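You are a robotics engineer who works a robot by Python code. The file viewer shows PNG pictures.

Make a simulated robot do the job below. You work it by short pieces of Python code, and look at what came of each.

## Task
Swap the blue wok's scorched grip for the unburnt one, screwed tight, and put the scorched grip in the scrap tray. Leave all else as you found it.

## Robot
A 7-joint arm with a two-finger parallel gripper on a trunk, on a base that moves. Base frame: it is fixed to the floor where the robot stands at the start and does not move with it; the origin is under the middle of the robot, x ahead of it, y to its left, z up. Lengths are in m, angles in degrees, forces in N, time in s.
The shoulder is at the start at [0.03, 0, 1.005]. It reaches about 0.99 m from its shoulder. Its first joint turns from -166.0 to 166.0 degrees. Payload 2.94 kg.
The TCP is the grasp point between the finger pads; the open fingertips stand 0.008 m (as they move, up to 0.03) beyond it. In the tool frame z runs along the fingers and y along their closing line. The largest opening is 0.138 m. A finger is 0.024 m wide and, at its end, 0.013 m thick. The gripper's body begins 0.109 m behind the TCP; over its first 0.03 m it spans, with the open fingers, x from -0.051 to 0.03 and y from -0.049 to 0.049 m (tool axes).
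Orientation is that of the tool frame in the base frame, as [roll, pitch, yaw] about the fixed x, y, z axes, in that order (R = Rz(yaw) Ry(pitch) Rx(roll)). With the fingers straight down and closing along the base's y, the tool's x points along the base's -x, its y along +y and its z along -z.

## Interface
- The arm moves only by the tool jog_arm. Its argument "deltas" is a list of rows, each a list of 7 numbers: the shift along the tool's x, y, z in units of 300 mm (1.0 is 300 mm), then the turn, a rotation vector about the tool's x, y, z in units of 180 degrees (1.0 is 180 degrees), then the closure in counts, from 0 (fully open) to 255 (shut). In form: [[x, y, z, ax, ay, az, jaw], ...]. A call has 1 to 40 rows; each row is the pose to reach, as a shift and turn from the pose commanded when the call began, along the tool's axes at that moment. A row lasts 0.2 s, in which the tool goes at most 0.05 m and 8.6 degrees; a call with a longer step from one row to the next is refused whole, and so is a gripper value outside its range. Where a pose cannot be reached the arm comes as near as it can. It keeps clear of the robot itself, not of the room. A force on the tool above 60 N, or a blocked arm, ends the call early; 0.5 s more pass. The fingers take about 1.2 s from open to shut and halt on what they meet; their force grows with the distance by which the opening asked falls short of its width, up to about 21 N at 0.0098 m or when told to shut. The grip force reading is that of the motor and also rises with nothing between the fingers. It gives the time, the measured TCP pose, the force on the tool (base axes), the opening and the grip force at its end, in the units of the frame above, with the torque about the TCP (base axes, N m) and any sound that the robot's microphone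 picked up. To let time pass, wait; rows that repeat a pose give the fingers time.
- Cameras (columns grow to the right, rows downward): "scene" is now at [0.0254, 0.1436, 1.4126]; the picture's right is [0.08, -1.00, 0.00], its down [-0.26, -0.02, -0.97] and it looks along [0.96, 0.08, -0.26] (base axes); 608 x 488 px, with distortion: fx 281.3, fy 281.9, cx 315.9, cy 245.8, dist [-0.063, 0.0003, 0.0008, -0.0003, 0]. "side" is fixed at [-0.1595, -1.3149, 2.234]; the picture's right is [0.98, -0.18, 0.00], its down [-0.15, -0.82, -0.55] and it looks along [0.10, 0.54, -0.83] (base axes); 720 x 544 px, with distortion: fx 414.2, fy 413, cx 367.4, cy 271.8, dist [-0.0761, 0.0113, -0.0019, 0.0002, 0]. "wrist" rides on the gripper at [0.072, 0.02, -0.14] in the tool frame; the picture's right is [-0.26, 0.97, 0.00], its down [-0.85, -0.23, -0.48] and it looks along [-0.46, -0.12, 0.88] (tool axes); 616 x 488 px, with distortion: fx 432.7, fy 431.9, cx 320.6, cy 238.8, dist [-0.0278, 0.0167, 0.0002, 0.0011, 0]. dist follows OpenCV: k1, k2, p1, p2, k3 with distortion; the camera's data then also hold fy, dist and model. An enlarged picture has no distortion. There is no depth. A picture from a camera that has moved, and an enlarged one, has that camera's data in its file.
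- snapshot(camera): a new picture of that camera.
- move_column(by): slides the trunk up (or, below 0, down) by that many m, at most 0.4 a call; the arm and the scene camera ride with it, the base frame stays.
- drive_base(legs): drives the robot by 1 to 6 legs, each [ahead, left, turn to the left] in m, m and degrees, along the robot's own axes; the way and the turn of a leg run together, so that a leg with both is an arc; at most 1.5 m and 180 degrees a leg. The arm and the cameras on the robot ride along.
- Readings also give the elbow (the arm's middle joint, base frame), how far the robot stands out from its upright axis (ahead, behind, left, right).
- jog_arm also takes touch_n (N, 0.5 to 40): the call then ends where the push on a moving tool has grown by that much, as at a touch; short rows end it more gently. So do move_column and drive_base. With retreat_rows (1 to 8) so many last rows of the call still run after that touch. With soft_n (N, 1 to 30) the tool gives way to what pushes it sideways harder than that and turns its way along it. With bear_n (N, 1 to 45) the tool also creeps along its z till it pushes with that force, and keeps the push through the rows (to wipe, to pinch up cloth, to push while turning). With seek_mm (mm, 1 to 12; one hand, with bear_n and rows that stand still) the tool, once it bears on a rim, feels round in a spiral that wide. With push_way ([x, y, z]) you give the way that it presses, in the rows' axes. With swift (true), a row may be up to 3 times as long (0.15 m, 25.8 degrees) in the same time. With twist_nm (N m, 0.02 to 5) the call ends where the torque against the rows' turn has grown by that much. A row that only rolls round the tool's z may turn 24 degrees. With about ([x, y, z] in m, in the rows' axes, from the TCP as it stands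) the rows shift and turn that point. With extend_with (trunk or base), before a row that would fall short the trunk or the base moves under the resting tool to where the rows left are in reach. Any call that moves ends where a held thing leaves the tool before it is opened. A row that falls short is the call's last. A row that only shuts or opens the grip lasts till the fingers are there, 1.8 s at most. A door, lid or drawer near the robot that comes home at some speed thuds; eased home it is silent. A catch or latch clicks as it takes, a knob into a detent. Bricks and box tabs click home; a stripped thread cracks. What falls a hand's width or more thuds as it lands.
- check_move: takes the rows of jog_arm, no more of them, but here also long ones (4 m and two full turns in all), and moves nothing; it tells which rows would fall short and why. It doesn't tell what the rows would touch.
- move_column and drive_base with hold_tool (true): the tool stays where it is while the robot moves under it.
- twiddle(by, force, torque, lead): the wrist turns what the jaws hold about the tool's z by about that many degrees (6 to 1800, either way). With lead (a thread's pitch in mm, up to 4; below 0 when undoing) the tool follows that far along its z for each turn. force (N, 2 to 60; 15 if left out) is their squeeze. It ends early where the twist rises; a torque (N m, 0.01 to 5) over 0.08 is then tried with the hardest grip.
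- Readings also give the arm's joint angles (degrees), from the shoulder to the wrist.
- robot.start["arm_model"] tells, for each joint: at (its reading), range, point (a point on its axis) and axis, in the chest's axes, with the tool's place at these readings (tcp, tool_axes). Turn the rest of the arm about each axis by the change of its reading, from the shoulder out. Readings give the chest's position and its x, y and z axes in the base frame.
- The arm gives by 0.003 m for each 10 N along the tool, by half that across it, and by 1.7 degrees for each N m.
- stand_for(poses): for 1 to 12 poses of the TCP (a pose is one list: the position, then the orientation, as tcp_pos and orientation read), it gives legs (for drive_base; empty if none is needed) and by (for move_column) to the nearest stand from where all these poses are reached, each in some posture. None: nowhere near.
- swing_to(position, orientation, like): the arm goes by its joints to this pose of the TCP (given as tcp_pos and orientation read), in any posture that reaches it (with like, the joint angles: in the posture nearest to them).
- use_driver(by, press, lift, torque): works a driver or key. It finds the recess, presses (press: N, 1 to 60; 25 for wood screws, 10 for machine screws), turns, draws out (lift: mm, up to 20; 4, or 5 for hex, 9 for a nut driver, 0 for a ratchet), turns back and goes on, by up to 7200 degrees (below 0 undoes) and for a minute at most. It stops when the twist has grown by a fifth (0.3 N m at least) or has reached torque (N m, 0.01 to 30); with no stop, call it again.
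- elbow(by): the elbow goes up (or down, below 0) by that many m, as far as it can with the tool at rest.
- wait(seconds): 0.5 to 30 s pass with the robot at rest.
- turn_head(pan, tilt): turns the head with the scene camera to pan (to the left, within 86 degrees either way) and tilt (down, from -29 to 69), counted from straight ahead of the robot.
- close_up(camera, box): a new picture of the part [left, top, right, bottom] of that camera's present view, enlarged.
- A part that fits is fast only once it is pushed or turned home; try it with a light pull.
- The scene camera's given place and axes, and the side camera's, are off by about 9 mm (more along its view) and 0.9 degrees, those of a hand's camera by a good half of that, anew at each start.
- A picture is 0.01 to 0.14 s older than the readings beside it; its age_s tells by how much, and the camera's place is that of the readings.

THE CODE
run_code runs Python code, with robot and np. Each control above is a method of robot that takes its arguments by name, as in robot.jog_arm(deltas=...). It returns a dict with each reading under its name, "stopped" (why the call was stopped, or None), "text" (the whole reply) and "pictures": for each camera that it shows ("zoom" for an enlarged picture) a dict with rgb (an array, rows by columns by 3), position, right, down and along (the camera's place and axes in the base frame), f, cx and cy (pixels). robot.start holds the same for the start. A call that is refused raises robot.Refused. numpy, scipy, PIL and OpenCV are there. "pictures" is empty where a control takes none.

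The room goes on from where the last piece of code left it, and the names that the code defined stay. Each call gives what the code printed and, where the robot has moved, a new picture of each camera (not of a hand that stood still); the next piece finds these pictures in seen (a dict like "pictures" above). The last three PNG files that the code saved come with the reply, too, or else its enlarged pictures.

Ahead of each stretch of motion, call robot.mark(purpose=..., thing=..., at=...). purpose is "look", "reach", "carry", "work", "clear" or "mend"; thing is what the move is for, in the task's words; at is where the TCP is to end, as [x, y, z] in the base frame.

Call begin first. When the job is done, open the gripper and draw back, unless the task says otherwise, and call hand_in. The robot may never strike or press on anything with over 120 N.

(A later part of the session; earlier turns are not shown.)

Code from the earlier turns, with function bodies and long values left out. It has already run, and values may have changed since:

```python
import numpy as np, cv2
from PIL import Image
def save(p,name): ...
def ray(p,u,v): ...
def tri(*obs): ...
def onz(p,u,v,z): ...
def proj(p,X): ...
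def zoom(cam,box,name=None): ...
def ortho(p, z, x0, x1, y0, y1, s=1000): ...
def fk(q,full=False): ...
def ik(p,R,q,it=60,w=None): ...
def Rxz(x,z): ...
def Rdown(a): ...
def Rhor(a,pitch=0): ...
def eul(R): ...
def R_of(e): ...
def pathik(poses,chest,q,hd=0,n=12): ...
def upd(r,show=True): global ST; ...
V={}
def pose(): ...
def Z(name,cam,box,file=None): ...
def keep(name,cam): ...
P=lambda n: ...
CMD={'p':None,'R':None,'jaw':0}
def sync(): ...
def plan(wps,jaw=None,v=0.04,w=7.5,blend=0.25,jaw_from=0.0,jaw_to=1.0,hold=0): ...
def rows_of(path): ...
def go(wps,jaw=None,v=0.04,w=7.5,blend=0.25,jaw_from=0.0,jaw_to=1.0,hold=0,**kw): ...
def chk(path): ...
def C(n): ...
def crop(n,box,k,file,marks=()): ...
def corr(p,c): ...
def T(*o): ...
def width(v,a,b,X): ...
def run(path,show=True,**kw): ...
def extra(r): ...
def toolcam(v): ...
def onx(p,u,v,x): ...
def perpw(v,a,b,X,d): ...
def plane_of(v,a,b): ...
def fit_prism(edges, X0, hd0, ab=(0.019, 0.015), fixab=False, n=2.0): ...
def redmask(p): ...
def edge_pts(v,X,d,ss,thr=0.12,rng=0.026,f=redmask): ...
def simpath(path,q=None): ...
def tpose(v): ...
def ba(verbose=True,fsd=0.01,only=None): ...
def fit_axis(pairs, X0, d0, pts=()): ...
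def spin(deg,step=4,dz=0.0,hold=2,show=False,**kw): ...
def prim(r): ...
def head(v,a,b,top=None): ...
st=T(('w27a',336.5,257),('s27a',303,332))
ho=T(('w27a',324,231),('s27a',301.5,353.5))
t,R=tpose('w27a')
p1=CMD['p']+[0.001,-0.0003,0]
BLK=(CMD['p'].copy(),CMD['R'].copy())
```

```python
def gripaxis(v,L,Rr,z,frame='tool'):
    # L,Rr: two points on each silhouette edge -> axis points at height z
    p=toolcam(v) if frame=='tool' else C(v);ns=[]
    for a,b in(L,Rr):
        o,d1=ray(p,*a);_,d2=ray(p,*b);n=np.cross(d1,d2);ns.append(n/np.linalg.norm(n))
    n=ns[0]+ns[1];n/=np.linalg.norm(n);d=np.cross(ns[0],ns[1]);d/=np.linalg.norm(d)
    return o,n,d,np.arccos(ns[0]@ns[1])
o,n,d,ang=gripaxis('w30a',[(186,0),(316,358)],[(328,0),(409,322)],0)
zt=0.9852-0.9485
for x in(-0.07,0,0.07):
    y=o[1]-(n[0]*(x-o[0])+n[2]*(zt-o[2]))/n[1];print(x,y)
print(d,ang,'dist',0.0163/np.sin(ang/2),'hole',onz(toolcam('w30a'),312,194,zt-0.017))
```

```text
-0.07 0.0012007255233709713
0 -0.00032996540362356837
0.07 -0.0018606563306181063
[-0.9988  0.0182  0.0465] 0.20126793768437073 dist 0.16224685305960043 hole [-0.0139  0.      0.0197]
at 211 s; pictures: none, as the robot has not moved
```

```python
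Rq=Rdown(-89.4)
r=go([(CMD['p']+[0.0002,0,-0.023],Rq)],jaw=183,v=0.012)
r=run([(CMD['p'],CMD['R'],255),(CMD['p'],CMD['R'],255)])
OLD=(CMD['p'].copy(),CMD['R'].copy())
V['w31']=(robot.snapshot(camera='wrist')['pictures']['wrist'],'wrist',pose())
Z('s31a','scene',[235,215,335,275])
robot.mark(purpose='work',thing='scorched grip (pull off the tang)',at=[0.938,-0.28,0.962])
r=go([(CMD['p']+Rq[:,0]*0.02,None)],v=0.003,touch_n=5,hold=2)
Z('s32a','scene',[235,215,335,275],'a.png')
```

```text
{'stopped': None, 't': 212.2, 'tcp_pos': [0.9358, -0.1724, 0.9624], 'orientation': [180.0, 0.0, -89.8], 'contact_force': [0.2, 0.1, -1.1], 'moment': [-0.01, 0.0, 0.01], 'grip_width': 0.0386, 'grasp_force': 0.0, 'joint angles': [4.5, 35.4, 17.4, 86.1, -11.5, 60.3, -55.4]}
off [-0.0014 -0.0006  0.0003] 0.4 ["joints allow a turn about the tool's z of: [270.0, -150.0]"]
{'stopped': None, 't': 213.2, 'tcp_pos': [0.9357, -0.1723, 0.9623], 'orientation': [-180.0, 0.0, -89.2], 'contact_force': [-0.2, 0.4, 0.2], 'moment': [0.0, -0.02, -0.01], 'grip_width': 0.0326, 'grasp_force': 21.1, 'joint angles': [4.6, 35.5, 17.5, 86.1, -11.5, 60.3, -55.9]}
off [-0.0011 -0.0003  0.0001] 0.32 ['mean force: [-0.21, 0.11, 0.06]', "joints allow a turn about the tool's z of: [270.0, -150.0]"]
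{'stopped': None, 't': 215.6, 'tcp_pos': [0.9384, -0.1913, 0.9615], 'orientation': [-180.0, 0.0, -89.2], 'contact_force': [0.2, -0.3, 0.9], 'moment': [0.03, 0.02, 0.0], 'grip_width': 0.0326, 'grasp_force': 21.0, 'joint angles': [6.7, 34.2, 17.4, 88.2, -11.2, 59.3, -57.9]}
off [ 0.0017  0.0008 -0.0007] 0.22 ['mean force: [0.0, 0.41, 0.29]', "joints allow a turn about the tool's z of: [280.0, -140.0]"]
at 216 s; pictures: scene, wrist, side, a.png
```

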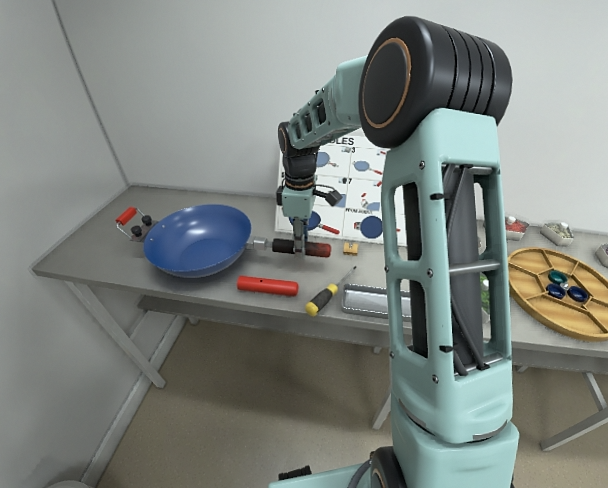

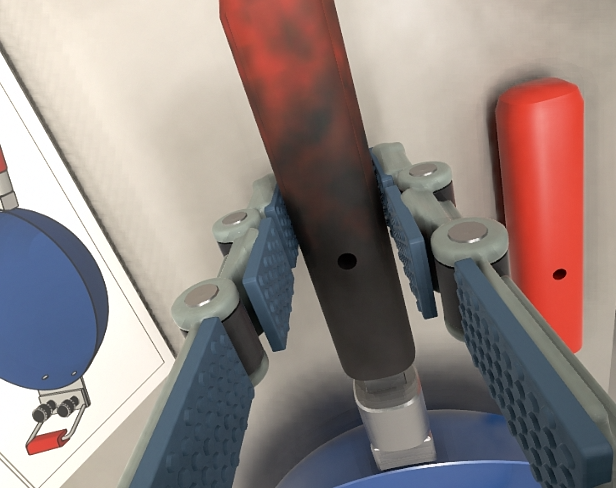

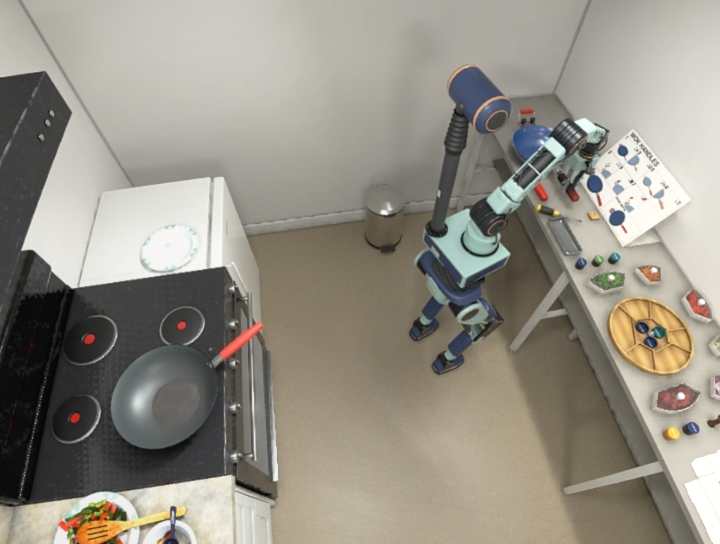

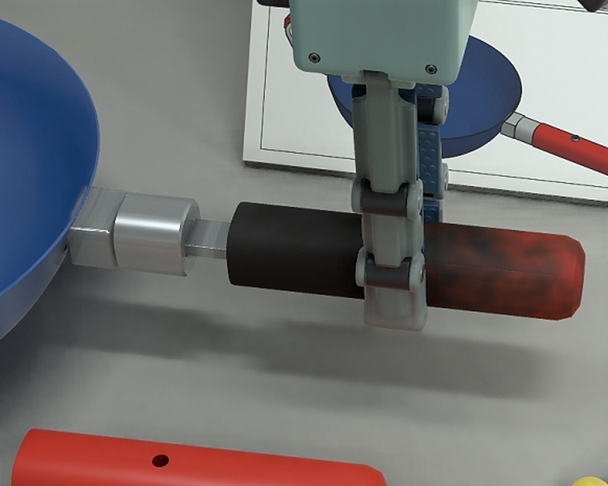

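```python
r=go([(CMD['p']+Rdown(-89.7)[:,0]*0.105,None)],v=0.01,hold=0)
OUT=(CMD['p'].copy(),CMD['R'].copy())
Z('s33a','scene',[235,215,335,275],'a.png');Z('w33a','wrist',[290,320,480,488],'b.png')
```

```text
{'stopped': None, 't': 218.5, 'tcp_pos': [0.9376, -0.2968, 0.9627], 'orientation': [-180.0, 0.0, -89.2], 'contact_force': [0.4, 1.2, -0.3], 'moment': [-0.03, -0.02, 0.0], 'grip_width': 0.0326, 'grasp_force': 21.7, 'joint angles': [17.8, 29.0, 16.5, 96.6, -9.6, 55.8, -69.3]}
off [-0.0001  0.      0.0007] 0.16 ["joints allow a turn about the tool's z of: [290.0, -140.0]"]
at 219 s; pictures: scene, wrist, side, a.png, b.png
```

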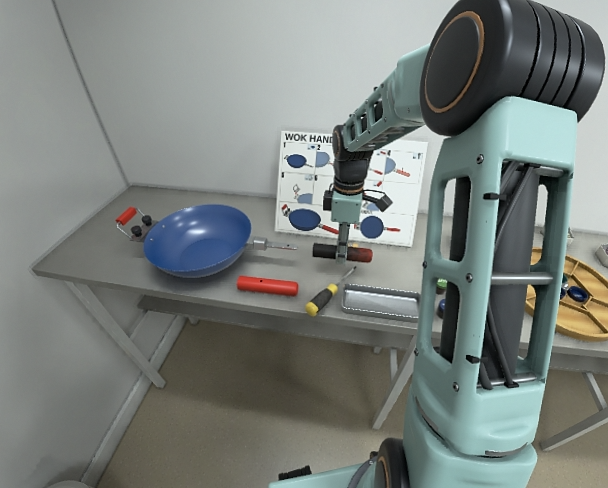

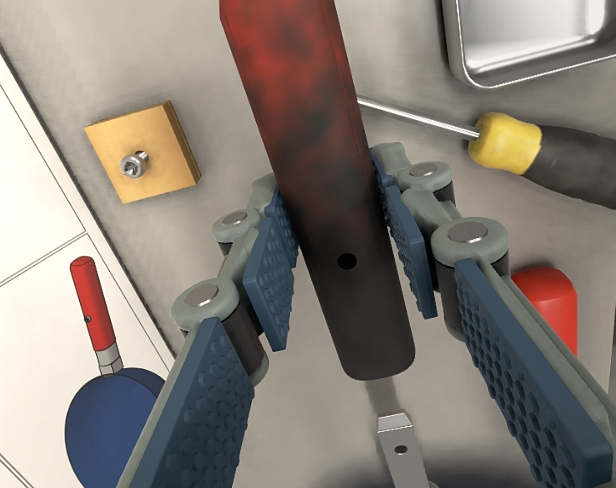

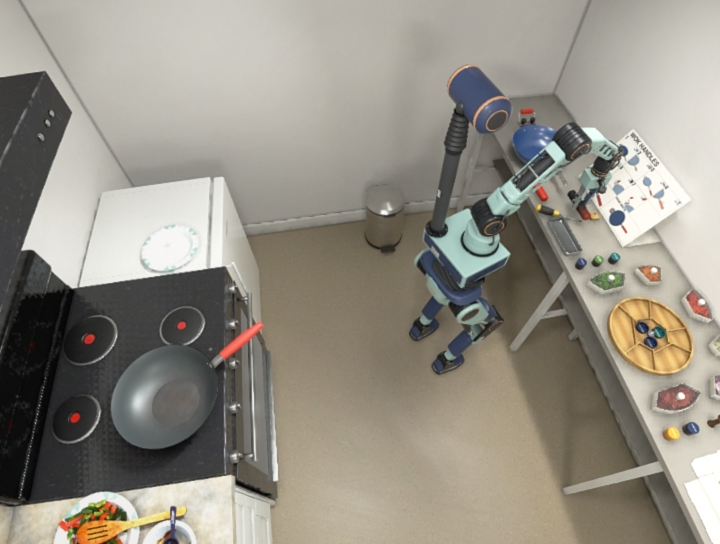

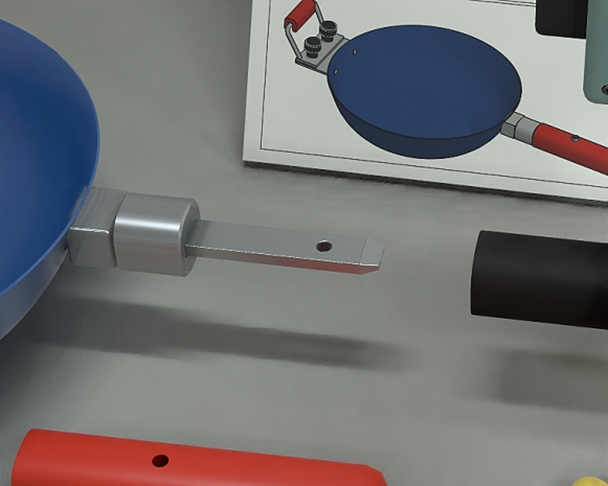

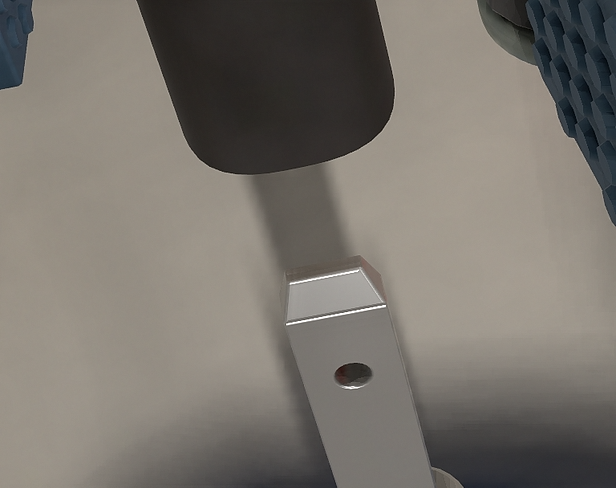

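```python
print('tang hole',T(('s33a',324,246),('w33a',353,376)))
print('taper start L/R',T(('s33a',367,238),('w33a',287,323)),T(('s33a',361,264),('w33a',386,307)))
print('tip',T(('s33a',383,245),('w33a',291,283)),T(('s33a',379,265),('w33a',360,268)))
Z('s33b','scene',[335,275,430,330],'b.png');Z('d33b','side',[535,205,600,265])
Image.fromarray(np.vstack([ortho(C('s33b'),0.904,0.77,0.91,-0.54,-0.28,3000),ortho(C('w1'),0.904,0.77,0.91,-0.54,-0.28,3000)])).save('a.png')
```

```text
tang hole (array([ 0.9372, -0.157 ,  0.9523]), [0.0001, 0.0001])
taper start L/R (array([ 0.9457, -0.174 ,  0.9521]), [0.0001, 0.0001]) (array([ 0.9284, -0.1749,  0.9529]), [0.0002, 0.0002])
tip (array([ 0.9434, -0.1816,  0.9508]), [0.0004, 0.0004]) (array([ 0.9313, -0.1822,  0.9505]), [0.0001, 0.0001])
at 219 s; pictures: b.png, a.png
```

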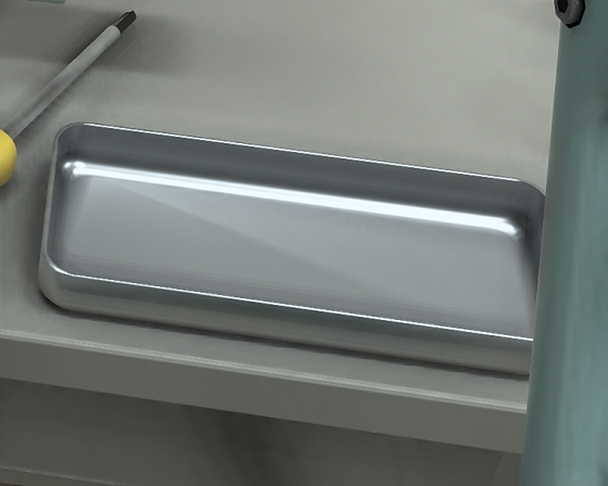

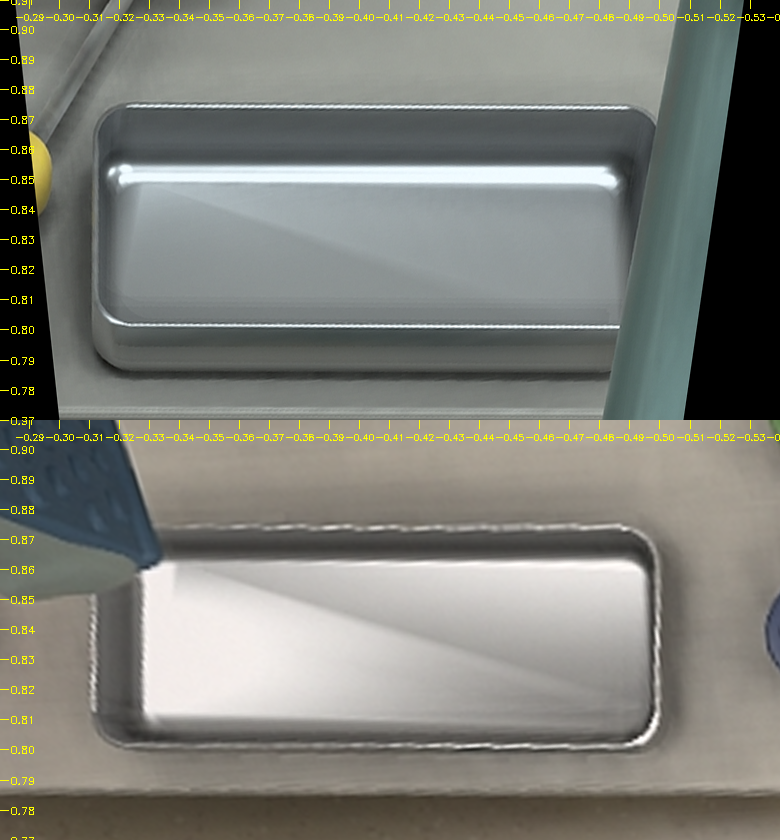

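```python
robot.mark(purpose='carry',thing='scorched grip (to the scrap tray)',at=[0.838,-0.403,0.914])
r=go([([0.85,-0.393,0.965],Rdown(-90)),([0.838,-0.403,0.955],None),([0.838,-0.403,0.921],None)],v=0.025,blend=0.15)
if not r['stopped']: r=go([([0.838,-0.403,0.910],None)],v=0.002,touch_n=3,hold=1)
```

```text
{'stopped': None, 't': 221.0, 'tcp_pos': [0.838, -0.4032, 0.9215], 'orientation': [-179.8, 0.1, -90.2], 'contact_force': [-0.5, 0.3, -0.1], 'moment': [-0.02, 0.02, -0.03], 'grip_width': 0.0326, 'grasp_force': 21.0, 'joint angles': [29.6, 17.7, 14.3, 122.4, -6.6, 40.4, -81.4]}
off [ 0.     -0.0002  0.0005] 0.3 ["joints allow a turn about the tool's z of: [320.0, -140.0]"]
{'stopped': "stopped in row 7: the force on the tool changed by as much as was asked; the commanded pose now lies on the row's line, as far along as the tool got", 't': 222.8, 'tcp_pos': [0.8381, -0.4017, 0.9132], 'orientation': [-179.8, 0.1, -90.2], 'contact_force': [-0.3, 0.3, -0.3], 'moment': [-0.03, -0.01, -0.02], 'grip_width': 0.0326, 'grasp_force': 21.3, 'joint angles': [29.4, 18.6, 14.2, 122.8, -7.0, 39.2, -81.0]}
off [0.0001 0.0013 0.0032] 0.21 ["joints allow a turn about the tool's z of: [320.0, -140.0]", "stopped in row 7: the force on the tool changed by as much as was asked; the commanded pose now lies on the row's line, as far along as the tool got"]
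at 223 s; pictures: scene, wrist, side
```

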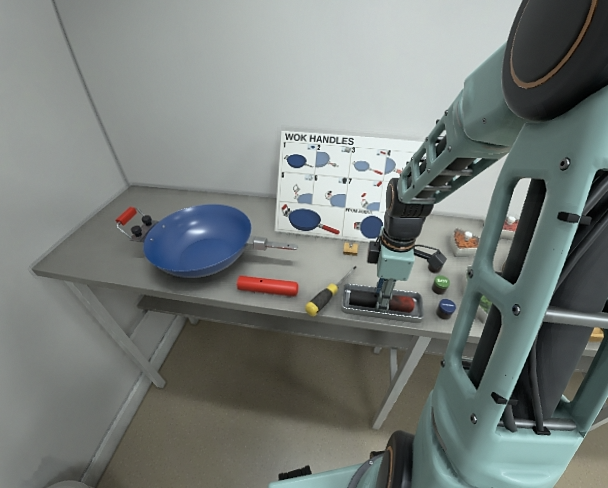

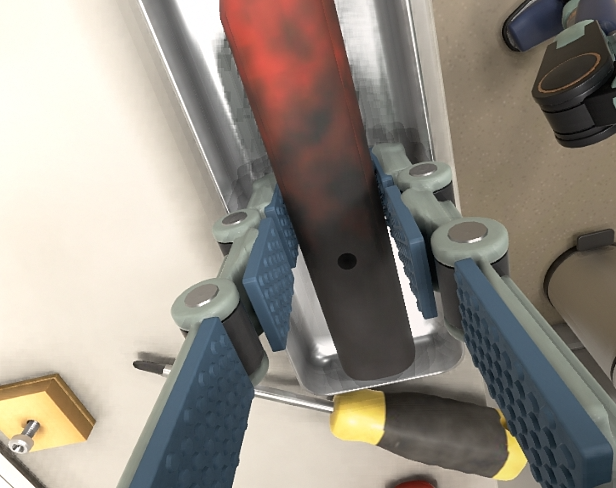

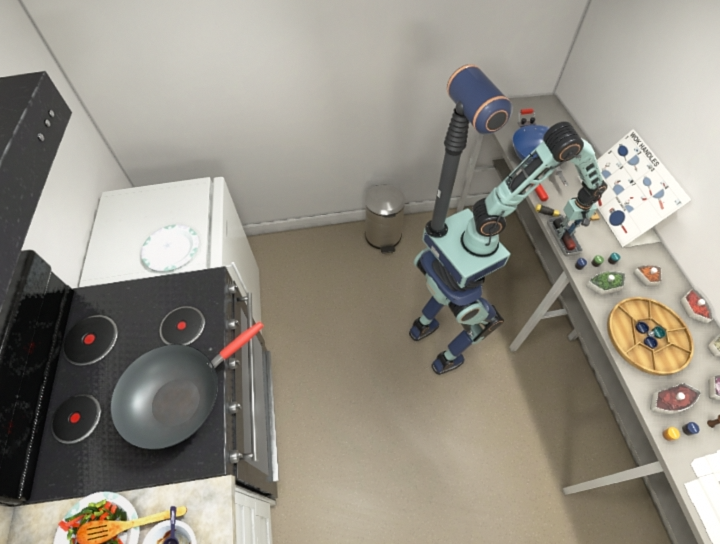

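```python
robot.mark(purpose='clear',thing='scorched grip',at=[0.838,-0.40,0.96])
r=run([(CMD['p'],CMD['R'],183)],show=False)
robot.mark(purpose='reach',thing='unburnt grip',at=[0.8407,-0.124,0.912])
r=go([([0.838,-0.402,0.968],None),([0.8407,-0.13,0.975],Rdown(-88.7)),([0.8407,-0.124,0.96],None),([0.8407,-0.124,0.9125],None)],jaw=163,jaw_from=0.25,jaw_to=0.6,v=0.028,blend=0.17)
Z('w35a','wrist',[220,100,460,420],'a.png')
```

```text
{'stopped': None, 't': 231.6, 'tcp_pos': [0.8387, -0.1261, 0.9111], 'orientation': [180.0, -0.4, -88.9], 'contact_force': [-0.3, -0.4, -0.5], 'moment': [0.0, -0.02, 0.01], 'grip_width': 0.0496, 'grasp_force': 0.0, 'joint angles': [-1.9, 32.1, 20.4, 102.2, -14.6, 48.5, -42.7]}
off [-0.002  -0.0021 -0.0014] 0.45 ["joints allow a turn about the tool's z of: [270.0, -160.0]"]
at 232 s; pictures: scene, wrist, side, a.png
```

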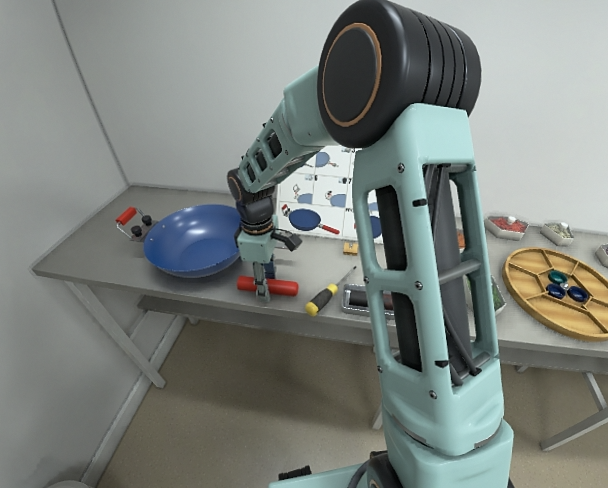

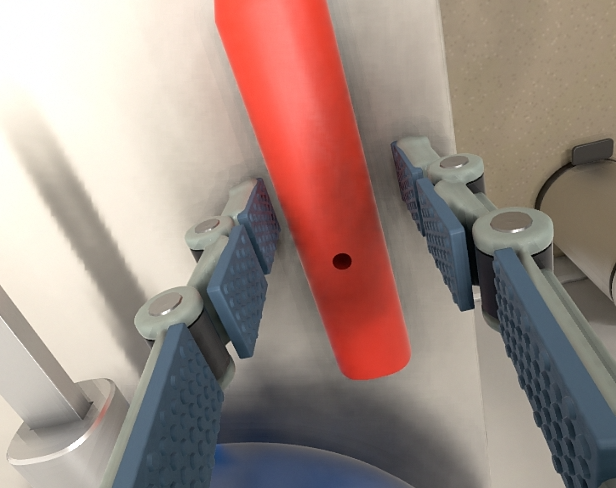

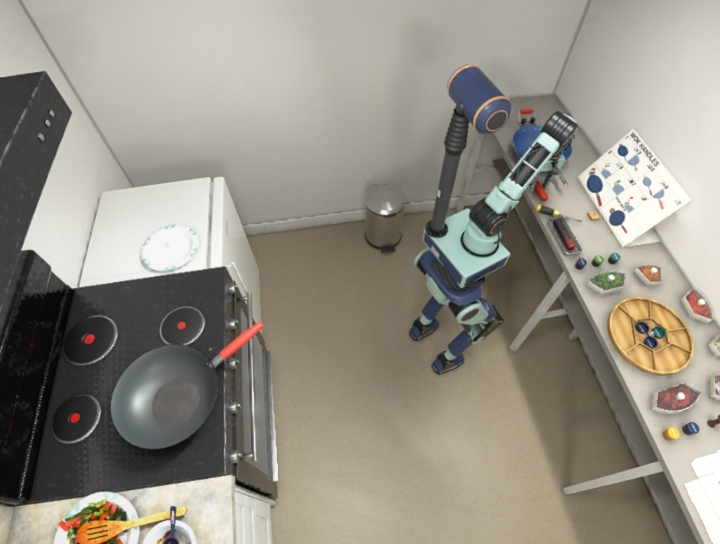

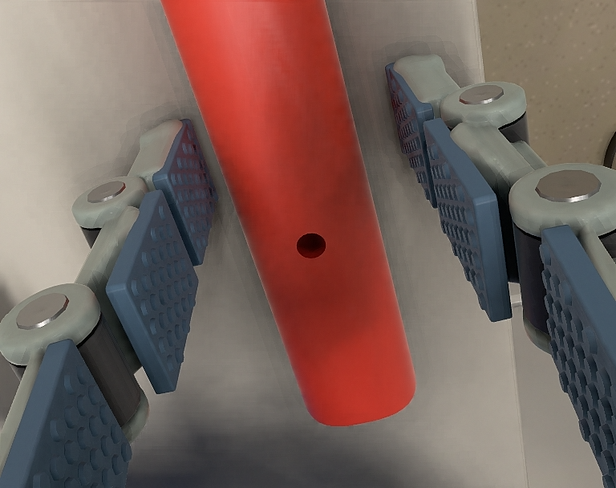

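```python
r=go([(CMD['p']+[0.0014,0,0],None)],jaw=190,v=0.002,show=False)
r=run([(CMD['p'],CMD['R'],255)])
robot.mark(purpose='carry',thing='unburnt grip (onto the tang)',at=[0.9372,-0.172,0.962])
r=go([([0.843,-0.14,0.958],None),([0.868,-0.268,0.966],Rdown(-89.5)),([0.9372,-0.266,0.9622],None)],v=0.022,blend=0.2)
V['w36']=(robot.snapshot(camera='wrist')['pictures']['wrist'],'wrist',pose())
Z('s36a','scene',[275,225,335,273],'a.png');Z('w36a','wrist',[290,320,480,488],'b.png')
```

```text
{'stopped': None, 't': 233.2, 'tcp_pos': [0.8419, -0.1247, 0.9124], 'orientation': [179.9, -0.5, -88.2], 'contact_force': [0.4, 0.3, -0.6], 'moment': [-0.03, -0.04, 0.02], 'grip_width': 0.0324, 'grasp_force': 20.8, 'joint angles': [-1.8, 32.4, 20.4, 101.8, -14.7, 48.8, -43.2]}
off [ 0.0003 -0.      0.0002] 0.48 ['mean force: [-0.1, 0.13, 0.09]', "joints allow a turn about the tool's z of: [270.0, -160.0]"]
{'stopped': None, 't': 236.5, 'tcp_pos': [0.9376, -0.2665, 0.9605], 'orientation': [-179.9, 0.0, -89.7], 'contact_force': [0.0, 0.4, -0.9], 'moment': [0.0, 0.02, 0.01], 'grip_width': 0.0324, 'grasp_force': 21.0, 'joint angles': [15.5, 30.4, 18.0, 95.0, -10.9, 56.3, -64.7]}
off [ 0.0004 -0.0005 -0.0017] 0.22 ["joints allow a turn about the tool's z of: [290.0, -140.0]"]
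at 236 s; pictures: scene, wrist, side, a.png, b.png
```

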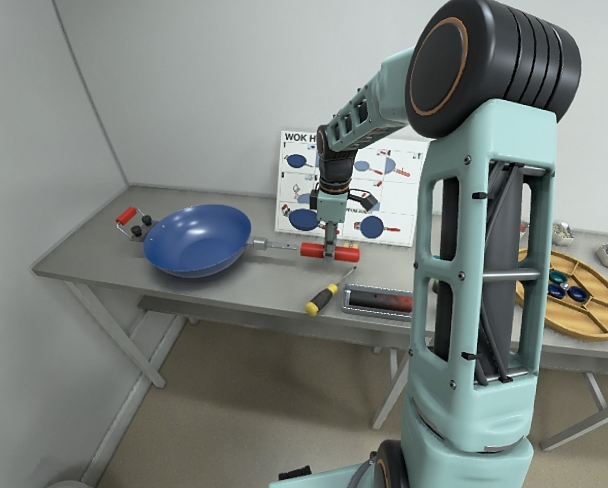

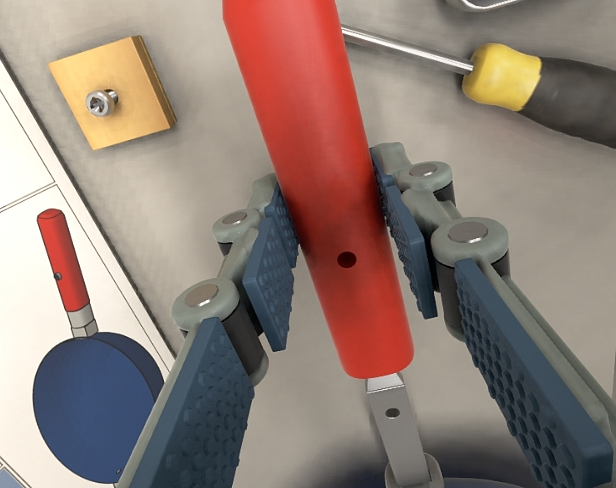

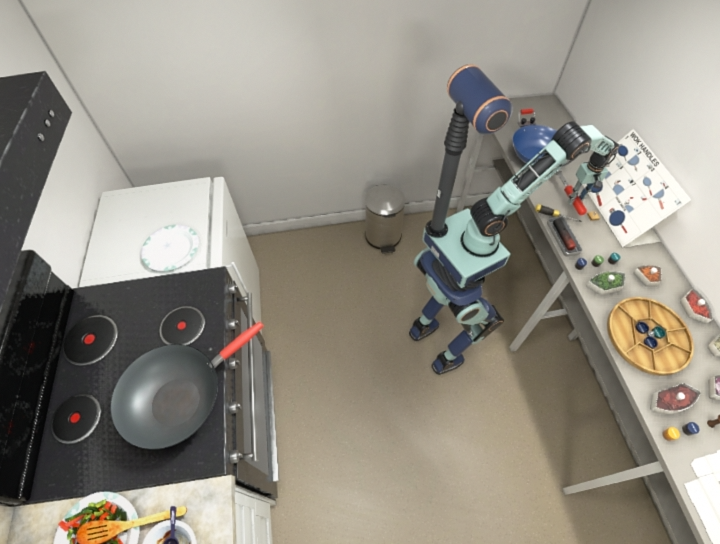

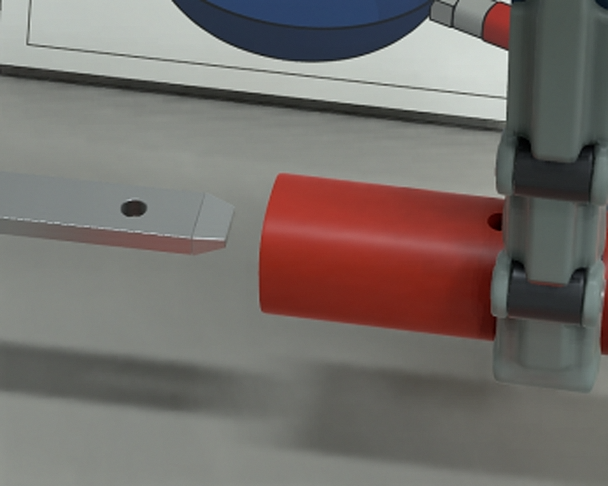

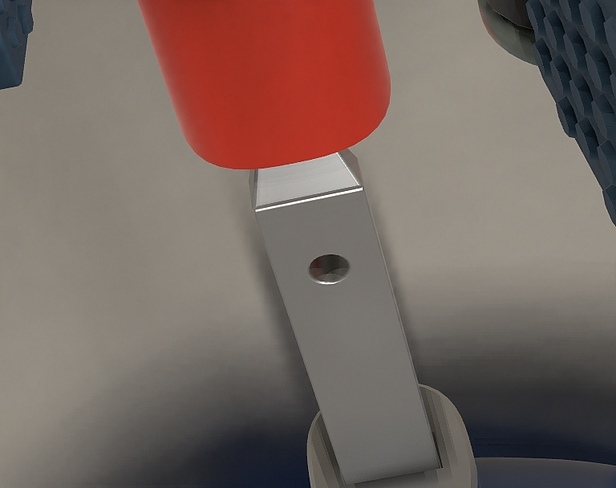

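```python
def mid_off(v,a,b,X,d):
    out=[]
    for uv in(a,b):
        o,r=ray(C(v),*uv);n=np.cross(r,d);n/=np.linalg.norm(n);out.append((o-X)@n)
    return round(np.mean(out)*1000,2),round(abs(out[0]-out[1])*1000,1),n.round(2)
ty=np.array([0.0,-1,0])
for tag,vs,vw,hs,hw,sa,sb,wa,wb in[('old','s33a','w33a',(324,246),(353,376),(483,230),(476,314),(180,125),(393,75)),('new','s36a','w36a',(134,208),(329,269),(281,173),(264,312),(180,122),(389,75))]:
    X=T((vs,*hs),(vw,*hw))[0]-[0,0,0.003];print(tag,X,'scene',mid_off(vs,sa,sb,X,ty),'wrist',mid_off(vw,wa,wb,X,ty))
print('tang edges',mid_off('w36a',(256,212),(363,187),X,ty),mid_off('w36a',(345,484),(440,468),X,ty))
a=V['w31'][0]['rgb'];b=V['w36'][0]['rgb'];Image.fromarray(((a.astype(int)+b)//2).astype('u1')[:400,200:440]).resize((720,1200)).save('a.png')
```

```text
old [ 0.9372 -0.157   0.9493] scene (np.float64(1.04), np.float64(35.9), array([-0.7 , -0.  , -0.72])) wrist (np.float64(1.16), np.float64(33.6), array([-1.  ,  0.  ,  0.05]))
new [ 0.9373 -0.1573  0.9485] scene (np.float64(2.08), np.float64(35.8), array([-0.7 , -0.  , -0.72])) wrist (np.float64(0.53), np.float64(32.6), array([-1.  ,  0.  ,  0.04]))
tang edges (np.float64(0.03), np.float64(17.7), array([-1.  , -0.  , -0.02])) (np.float64(0.91), np.float64(18.3), array([-1.  , -0.  , -0.01]))
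at 236 s; pictures: a.png
```

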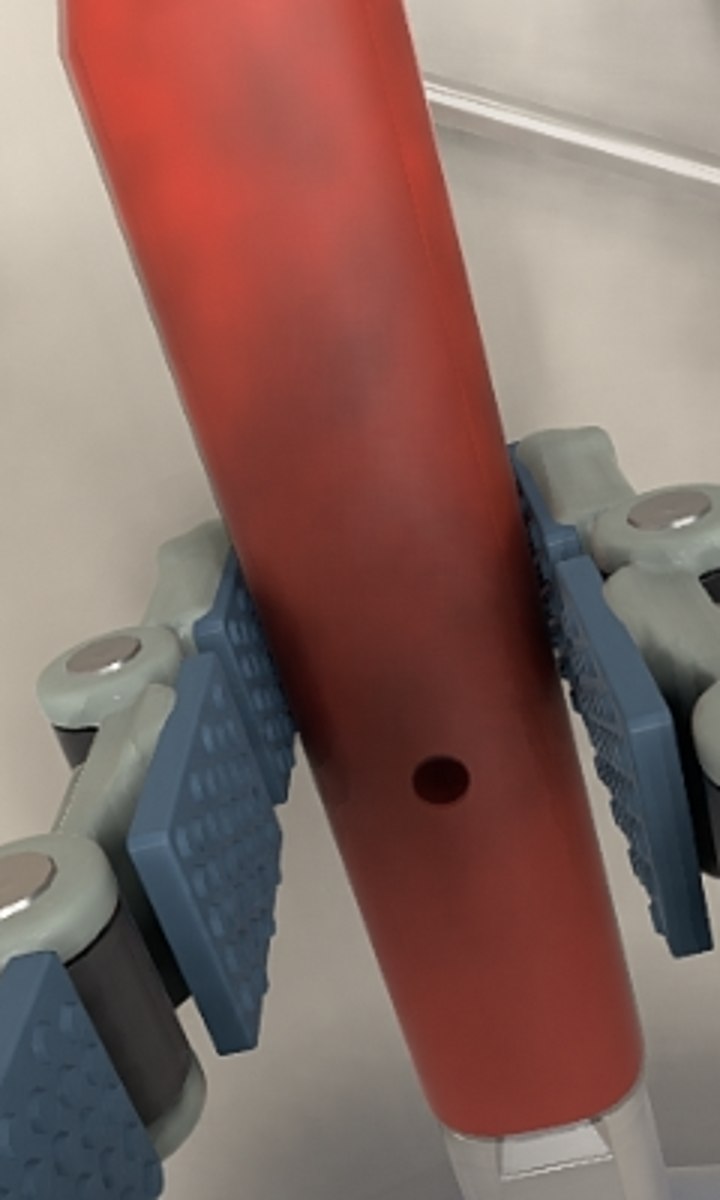

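```python
a=np.radians(-89.3);Ri=Rxz([np.cos(a),np.sin(a),-0.006],np.array([-0.006*np.cos(a),-0.006*np.sin(a),-1]));fw=-np.array([np.cos(a),np.sin(a),0])
p1=CMD['p']+[0.0008,0.003,0.0018]
robot.mark(purpose='work',thing='unburnt grip (slide onto the tang)',at=[0.9372,-0.172,0.963])
r=go([(p1,Ri),(p1+fw*0.032,None)],v=0.003,blend=0.1,touch_n=3,hold=2)
Z('s37a','scene',[235,215,335,275],'a.png')
```

```text
{'stopped': None, 't': 239.8, 'tcp_pos': [0.9375, -0.2323, 0.9639], 'orientation': [180.0, 0.5, -89.2], 'contact_force': [-1.2, 0.1, -0.8], 'moment': [0.02, -0.01, -0.01], 'grip_width': 0.0324, 'grasp_force': 20.8, 'joint angles': [12.2, 31.8, 18.6, 92.2, -10.9, 57.6, -61.8]}
off [-0.0002 -0.0011  0.0004] 0.19 ['mean force: [-0.11, -0.23, -0.98]', "joints allow a turn about the tool's z of: [280.0, -140.0]"]
at 240 s; pictures: scene, wrist, side, a.png
```

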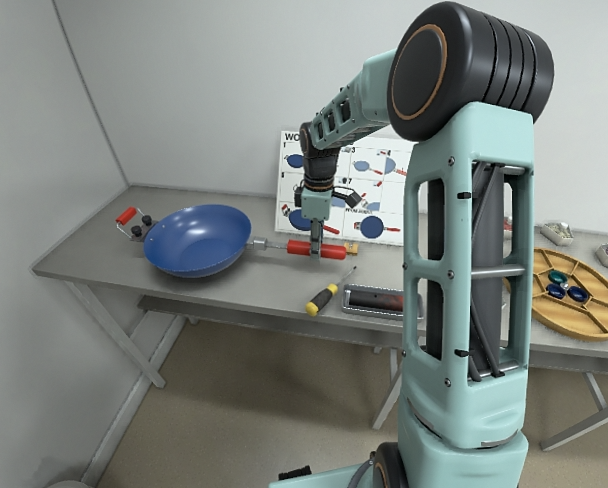

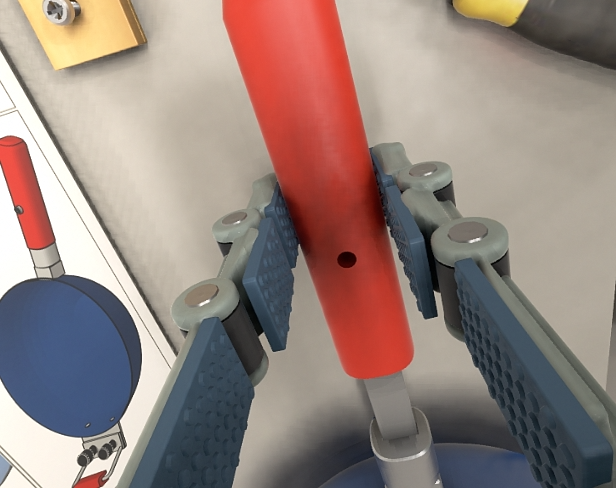

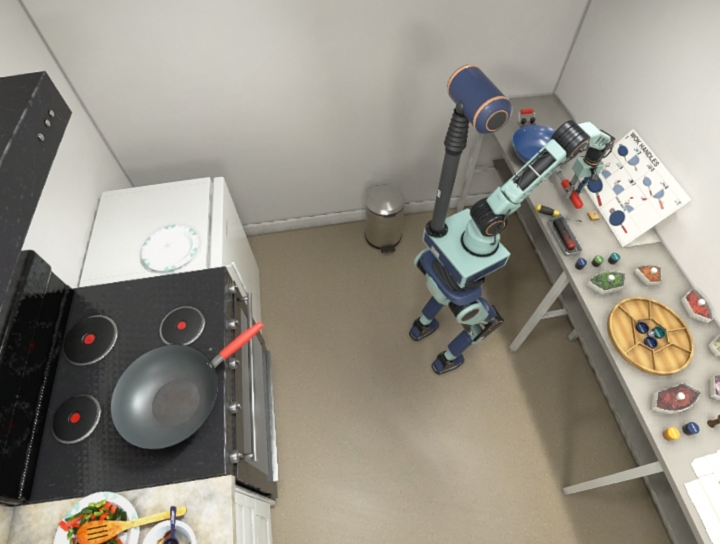

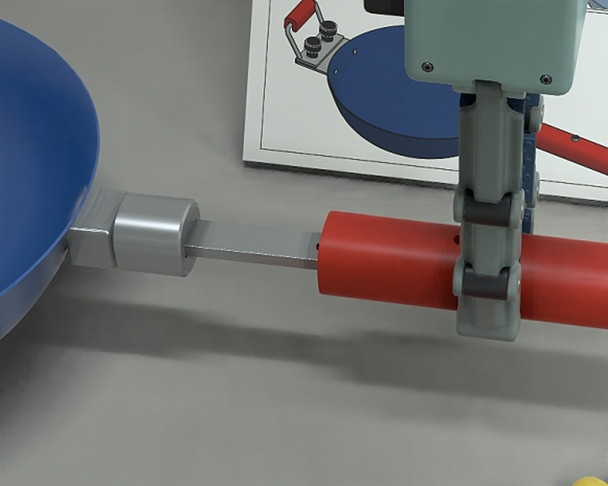

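```python
p1=CMD['p'].copy()
r=go([(p1+fw*0.054+[0,0,-0.0003],None)],v=0.005,touch_n=3.5)
if not r['stopped']: r=go([(CMD['p']+fw*0.009,None)],v=0.0012,touch_n=3,hold=2)
Z('s38a','scene',[235,215,335,275],'a.png');Z('w38a','wrist',[290,220,460,440],'b.png')
```

```text
{'stopped': None, 't': 242.7, 'tcp_pos': [0.9367, -0.1789, 0.9641], 'orientation': [-179.9, 0.5, -89.2], 'contact_force': [0.1, -0.3, 0.0], 'moment': [0.01, -0.03, -0.03], 'grip_width': 0.0324, 'grasp_force': 20.5, 'joint angles': [6.3, 34.9, 18.8, 87.0, -11.8, 59.8, -56.2]}
off [-0.0003 -0.0014  0.0008] 0.16 ["joints allow a turn about the tool's z of: [270.0, -150.0]"]
{'stopped': "stopped in row 9: the force on the tool changed by as much as was asked; the commanded pose now lies on the row's line, as far along as the tool got", 't': 245.0, 'tcp_pos': [0.9365, -0.1726, 0.9636], 'orientation': [-179.9, 0.5, -89.3], 'contact_force': [-0.3, -0.8, -0.3], 'moment': [-0.07, 0.01, 0.0], 'grip_width': 0.0324, 'grasp_force': 20.6, 'joint angles': [5.7, 35.3, 18.8, 86.4, -11.9, 60.1, -55.7]}
off [-0.0003 -0.0037  0.0001] 0.12 ["joints allow a turn about the tool's z of: [270.0, -150.0]", "stopped in row 9: the force on the tool changed by as much as was asked; the commanded pose now lies on the row's line, as far along as the tool got"]
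at 245 s; pictures: scene, wrist, side, a.png, b.png
```

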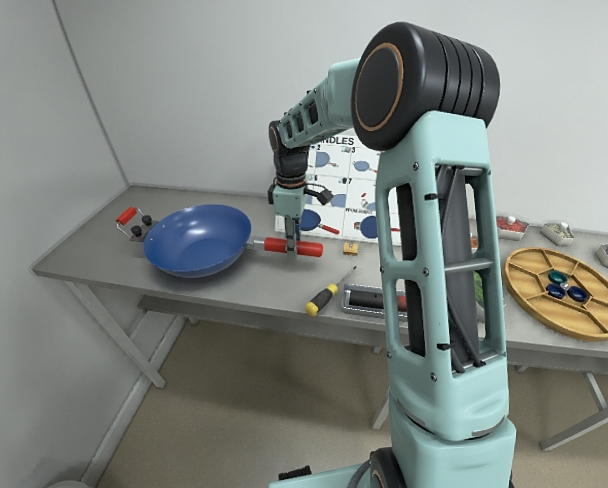

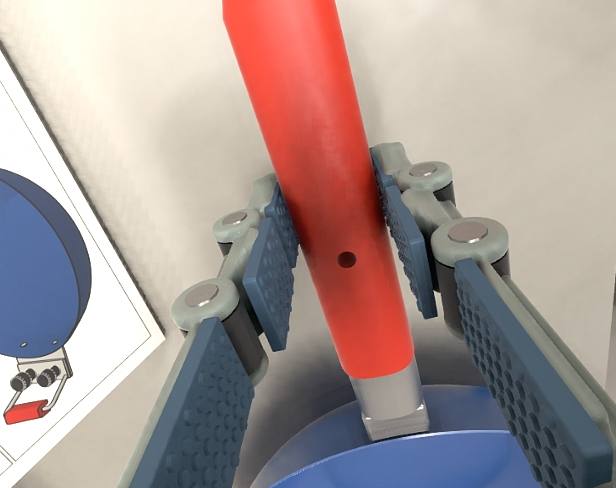

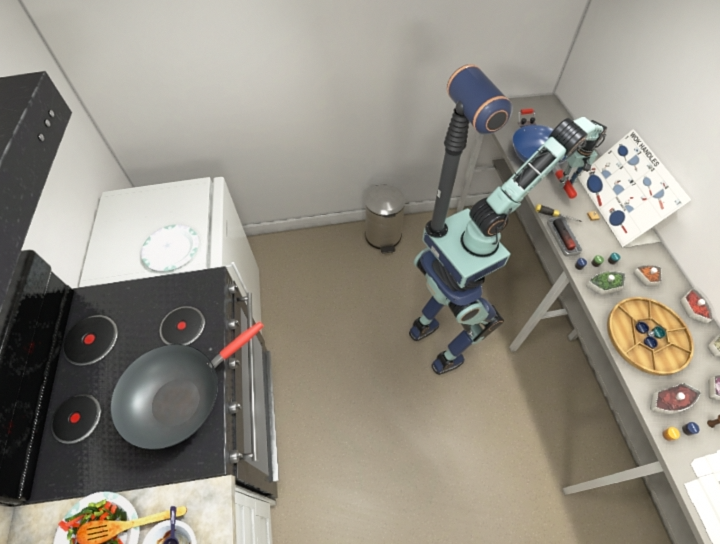

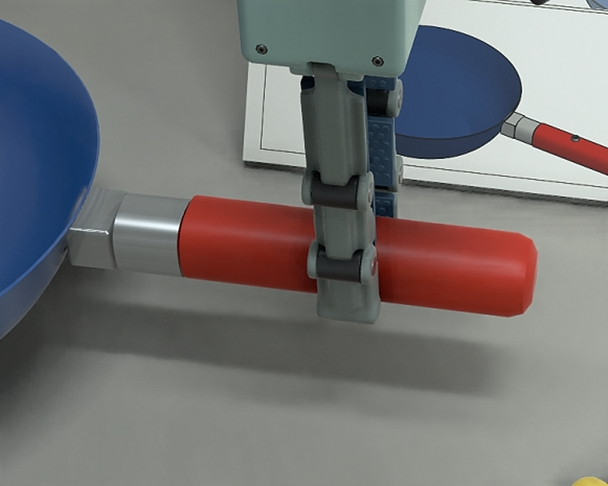

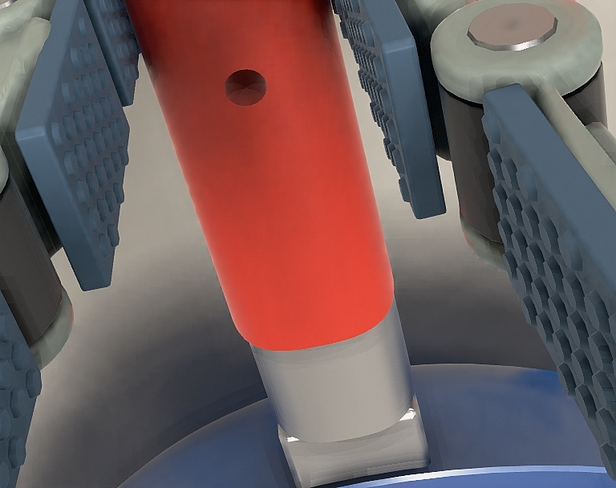

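```python
a=V['s31a'][0]['rgb'][170:340,40:560];b=V['s38a'][0]['rgb'][170:340,40:560]
Image.fromarray(np.vstack([a,b])).resize((1560,1020),Image.BICUBIC).save('a.png')
```

```text
at 245 s; pictures: a.png
```

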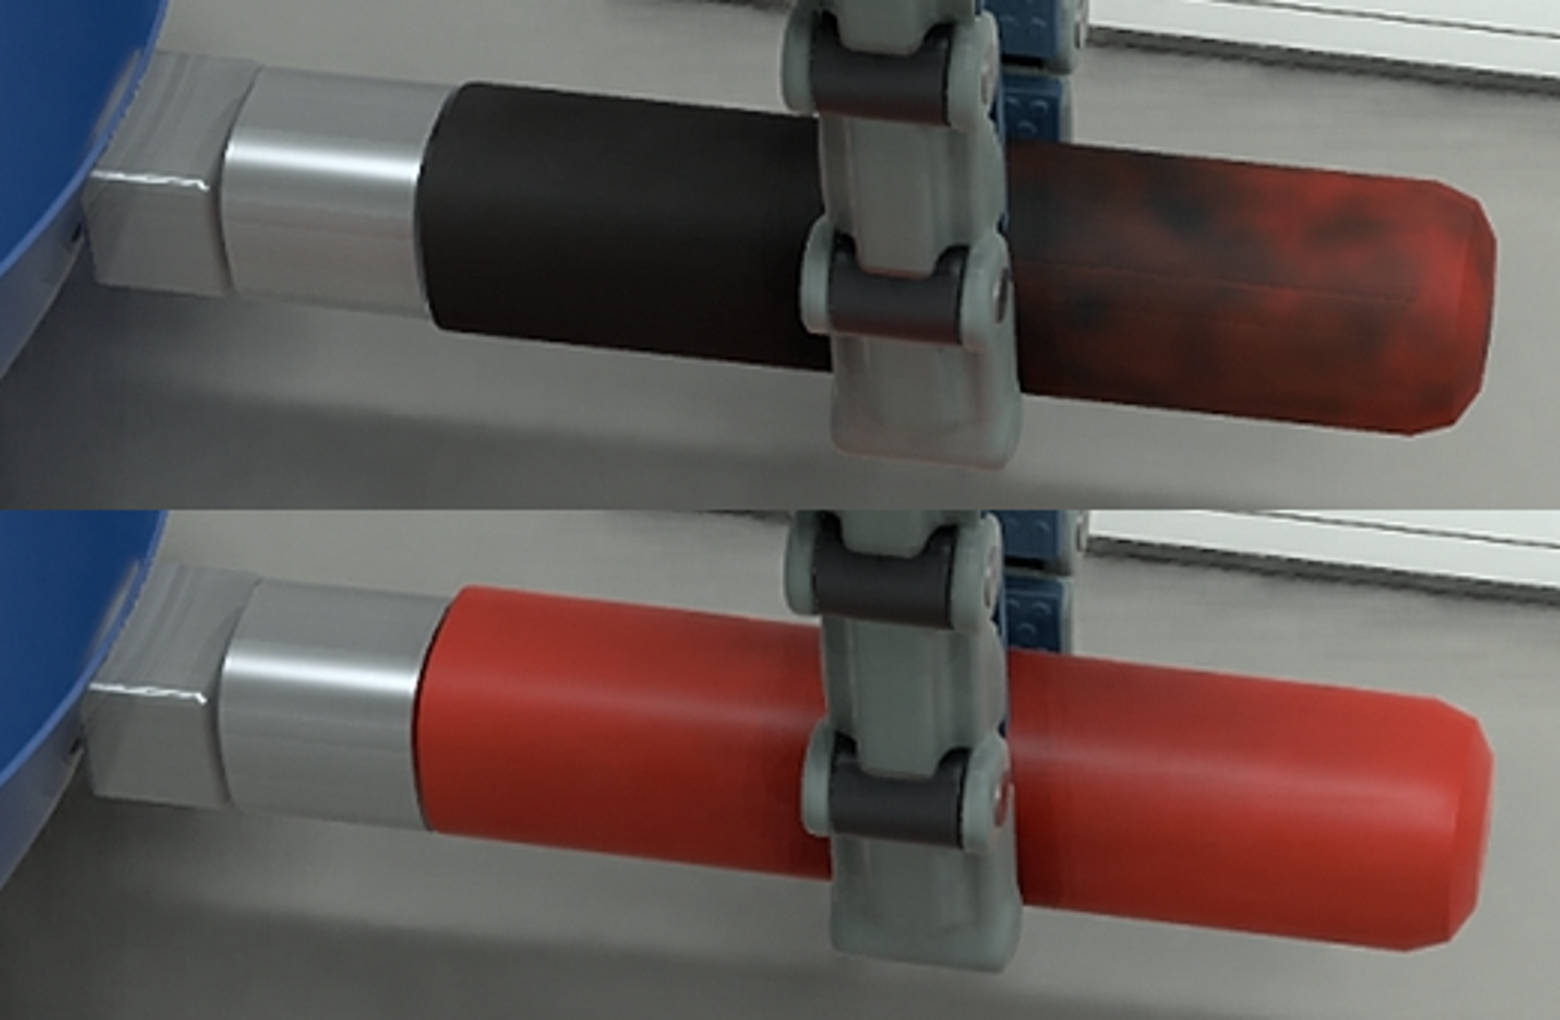

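```python
NEWP=(CMD['p'].copy(),CMD['R'].copy())
robot.mark(purpose='clear',thing='unburnt grip',at=[0.9365,-0.173,1.01])
r=run([(CMD['p'],CMD['R'],168)],show=False)
Z('w39a','wrist',[290,220,460,440],'b.png')
robot.mark(purpose='reach',thing='screw',at=[float(a) for a in BLK[0]])
r=go([(CMD['p']+[0,0,0.05],None),([1.0,-0.28,1.005],Rdown(-89.7)),(BLK[0]+[0,0,0.035],None),(BLK[0]+[0,0,0.008],None)],jaw=215,jaw_from=0.3,jaw_to=0.8,v=0.028,blend=0.17)
Z('w40a','wrist',[250,110,400,230],'a.png');Z('s40a','scene',[262,212,312,252],'c.png')
```

```text
{'stopped': None, 't': 248.3, 'tcp_pos': [1.023, -0.3204, 0.9385], 'orientation': [179.8, 0.0, -89.9], 'contact_force': [0.7, 0.8, -0.4], 'moment': [0.02, -0.03, 0.03], 'grip_width': 0.0218, 'grasp_force': 0.1, 'joint angles': [19.4, 42.4, 15.7, 77.7, -11.9, 61.7, -72.8]}
off [-0.001  -0.0003  0.    ] 0.28 ["joints allow a turn about the tool's z of: [280.0, -120.0]"]
at 248 s; pictures: scene, wrist, side, b.png, a.png, c.png
```

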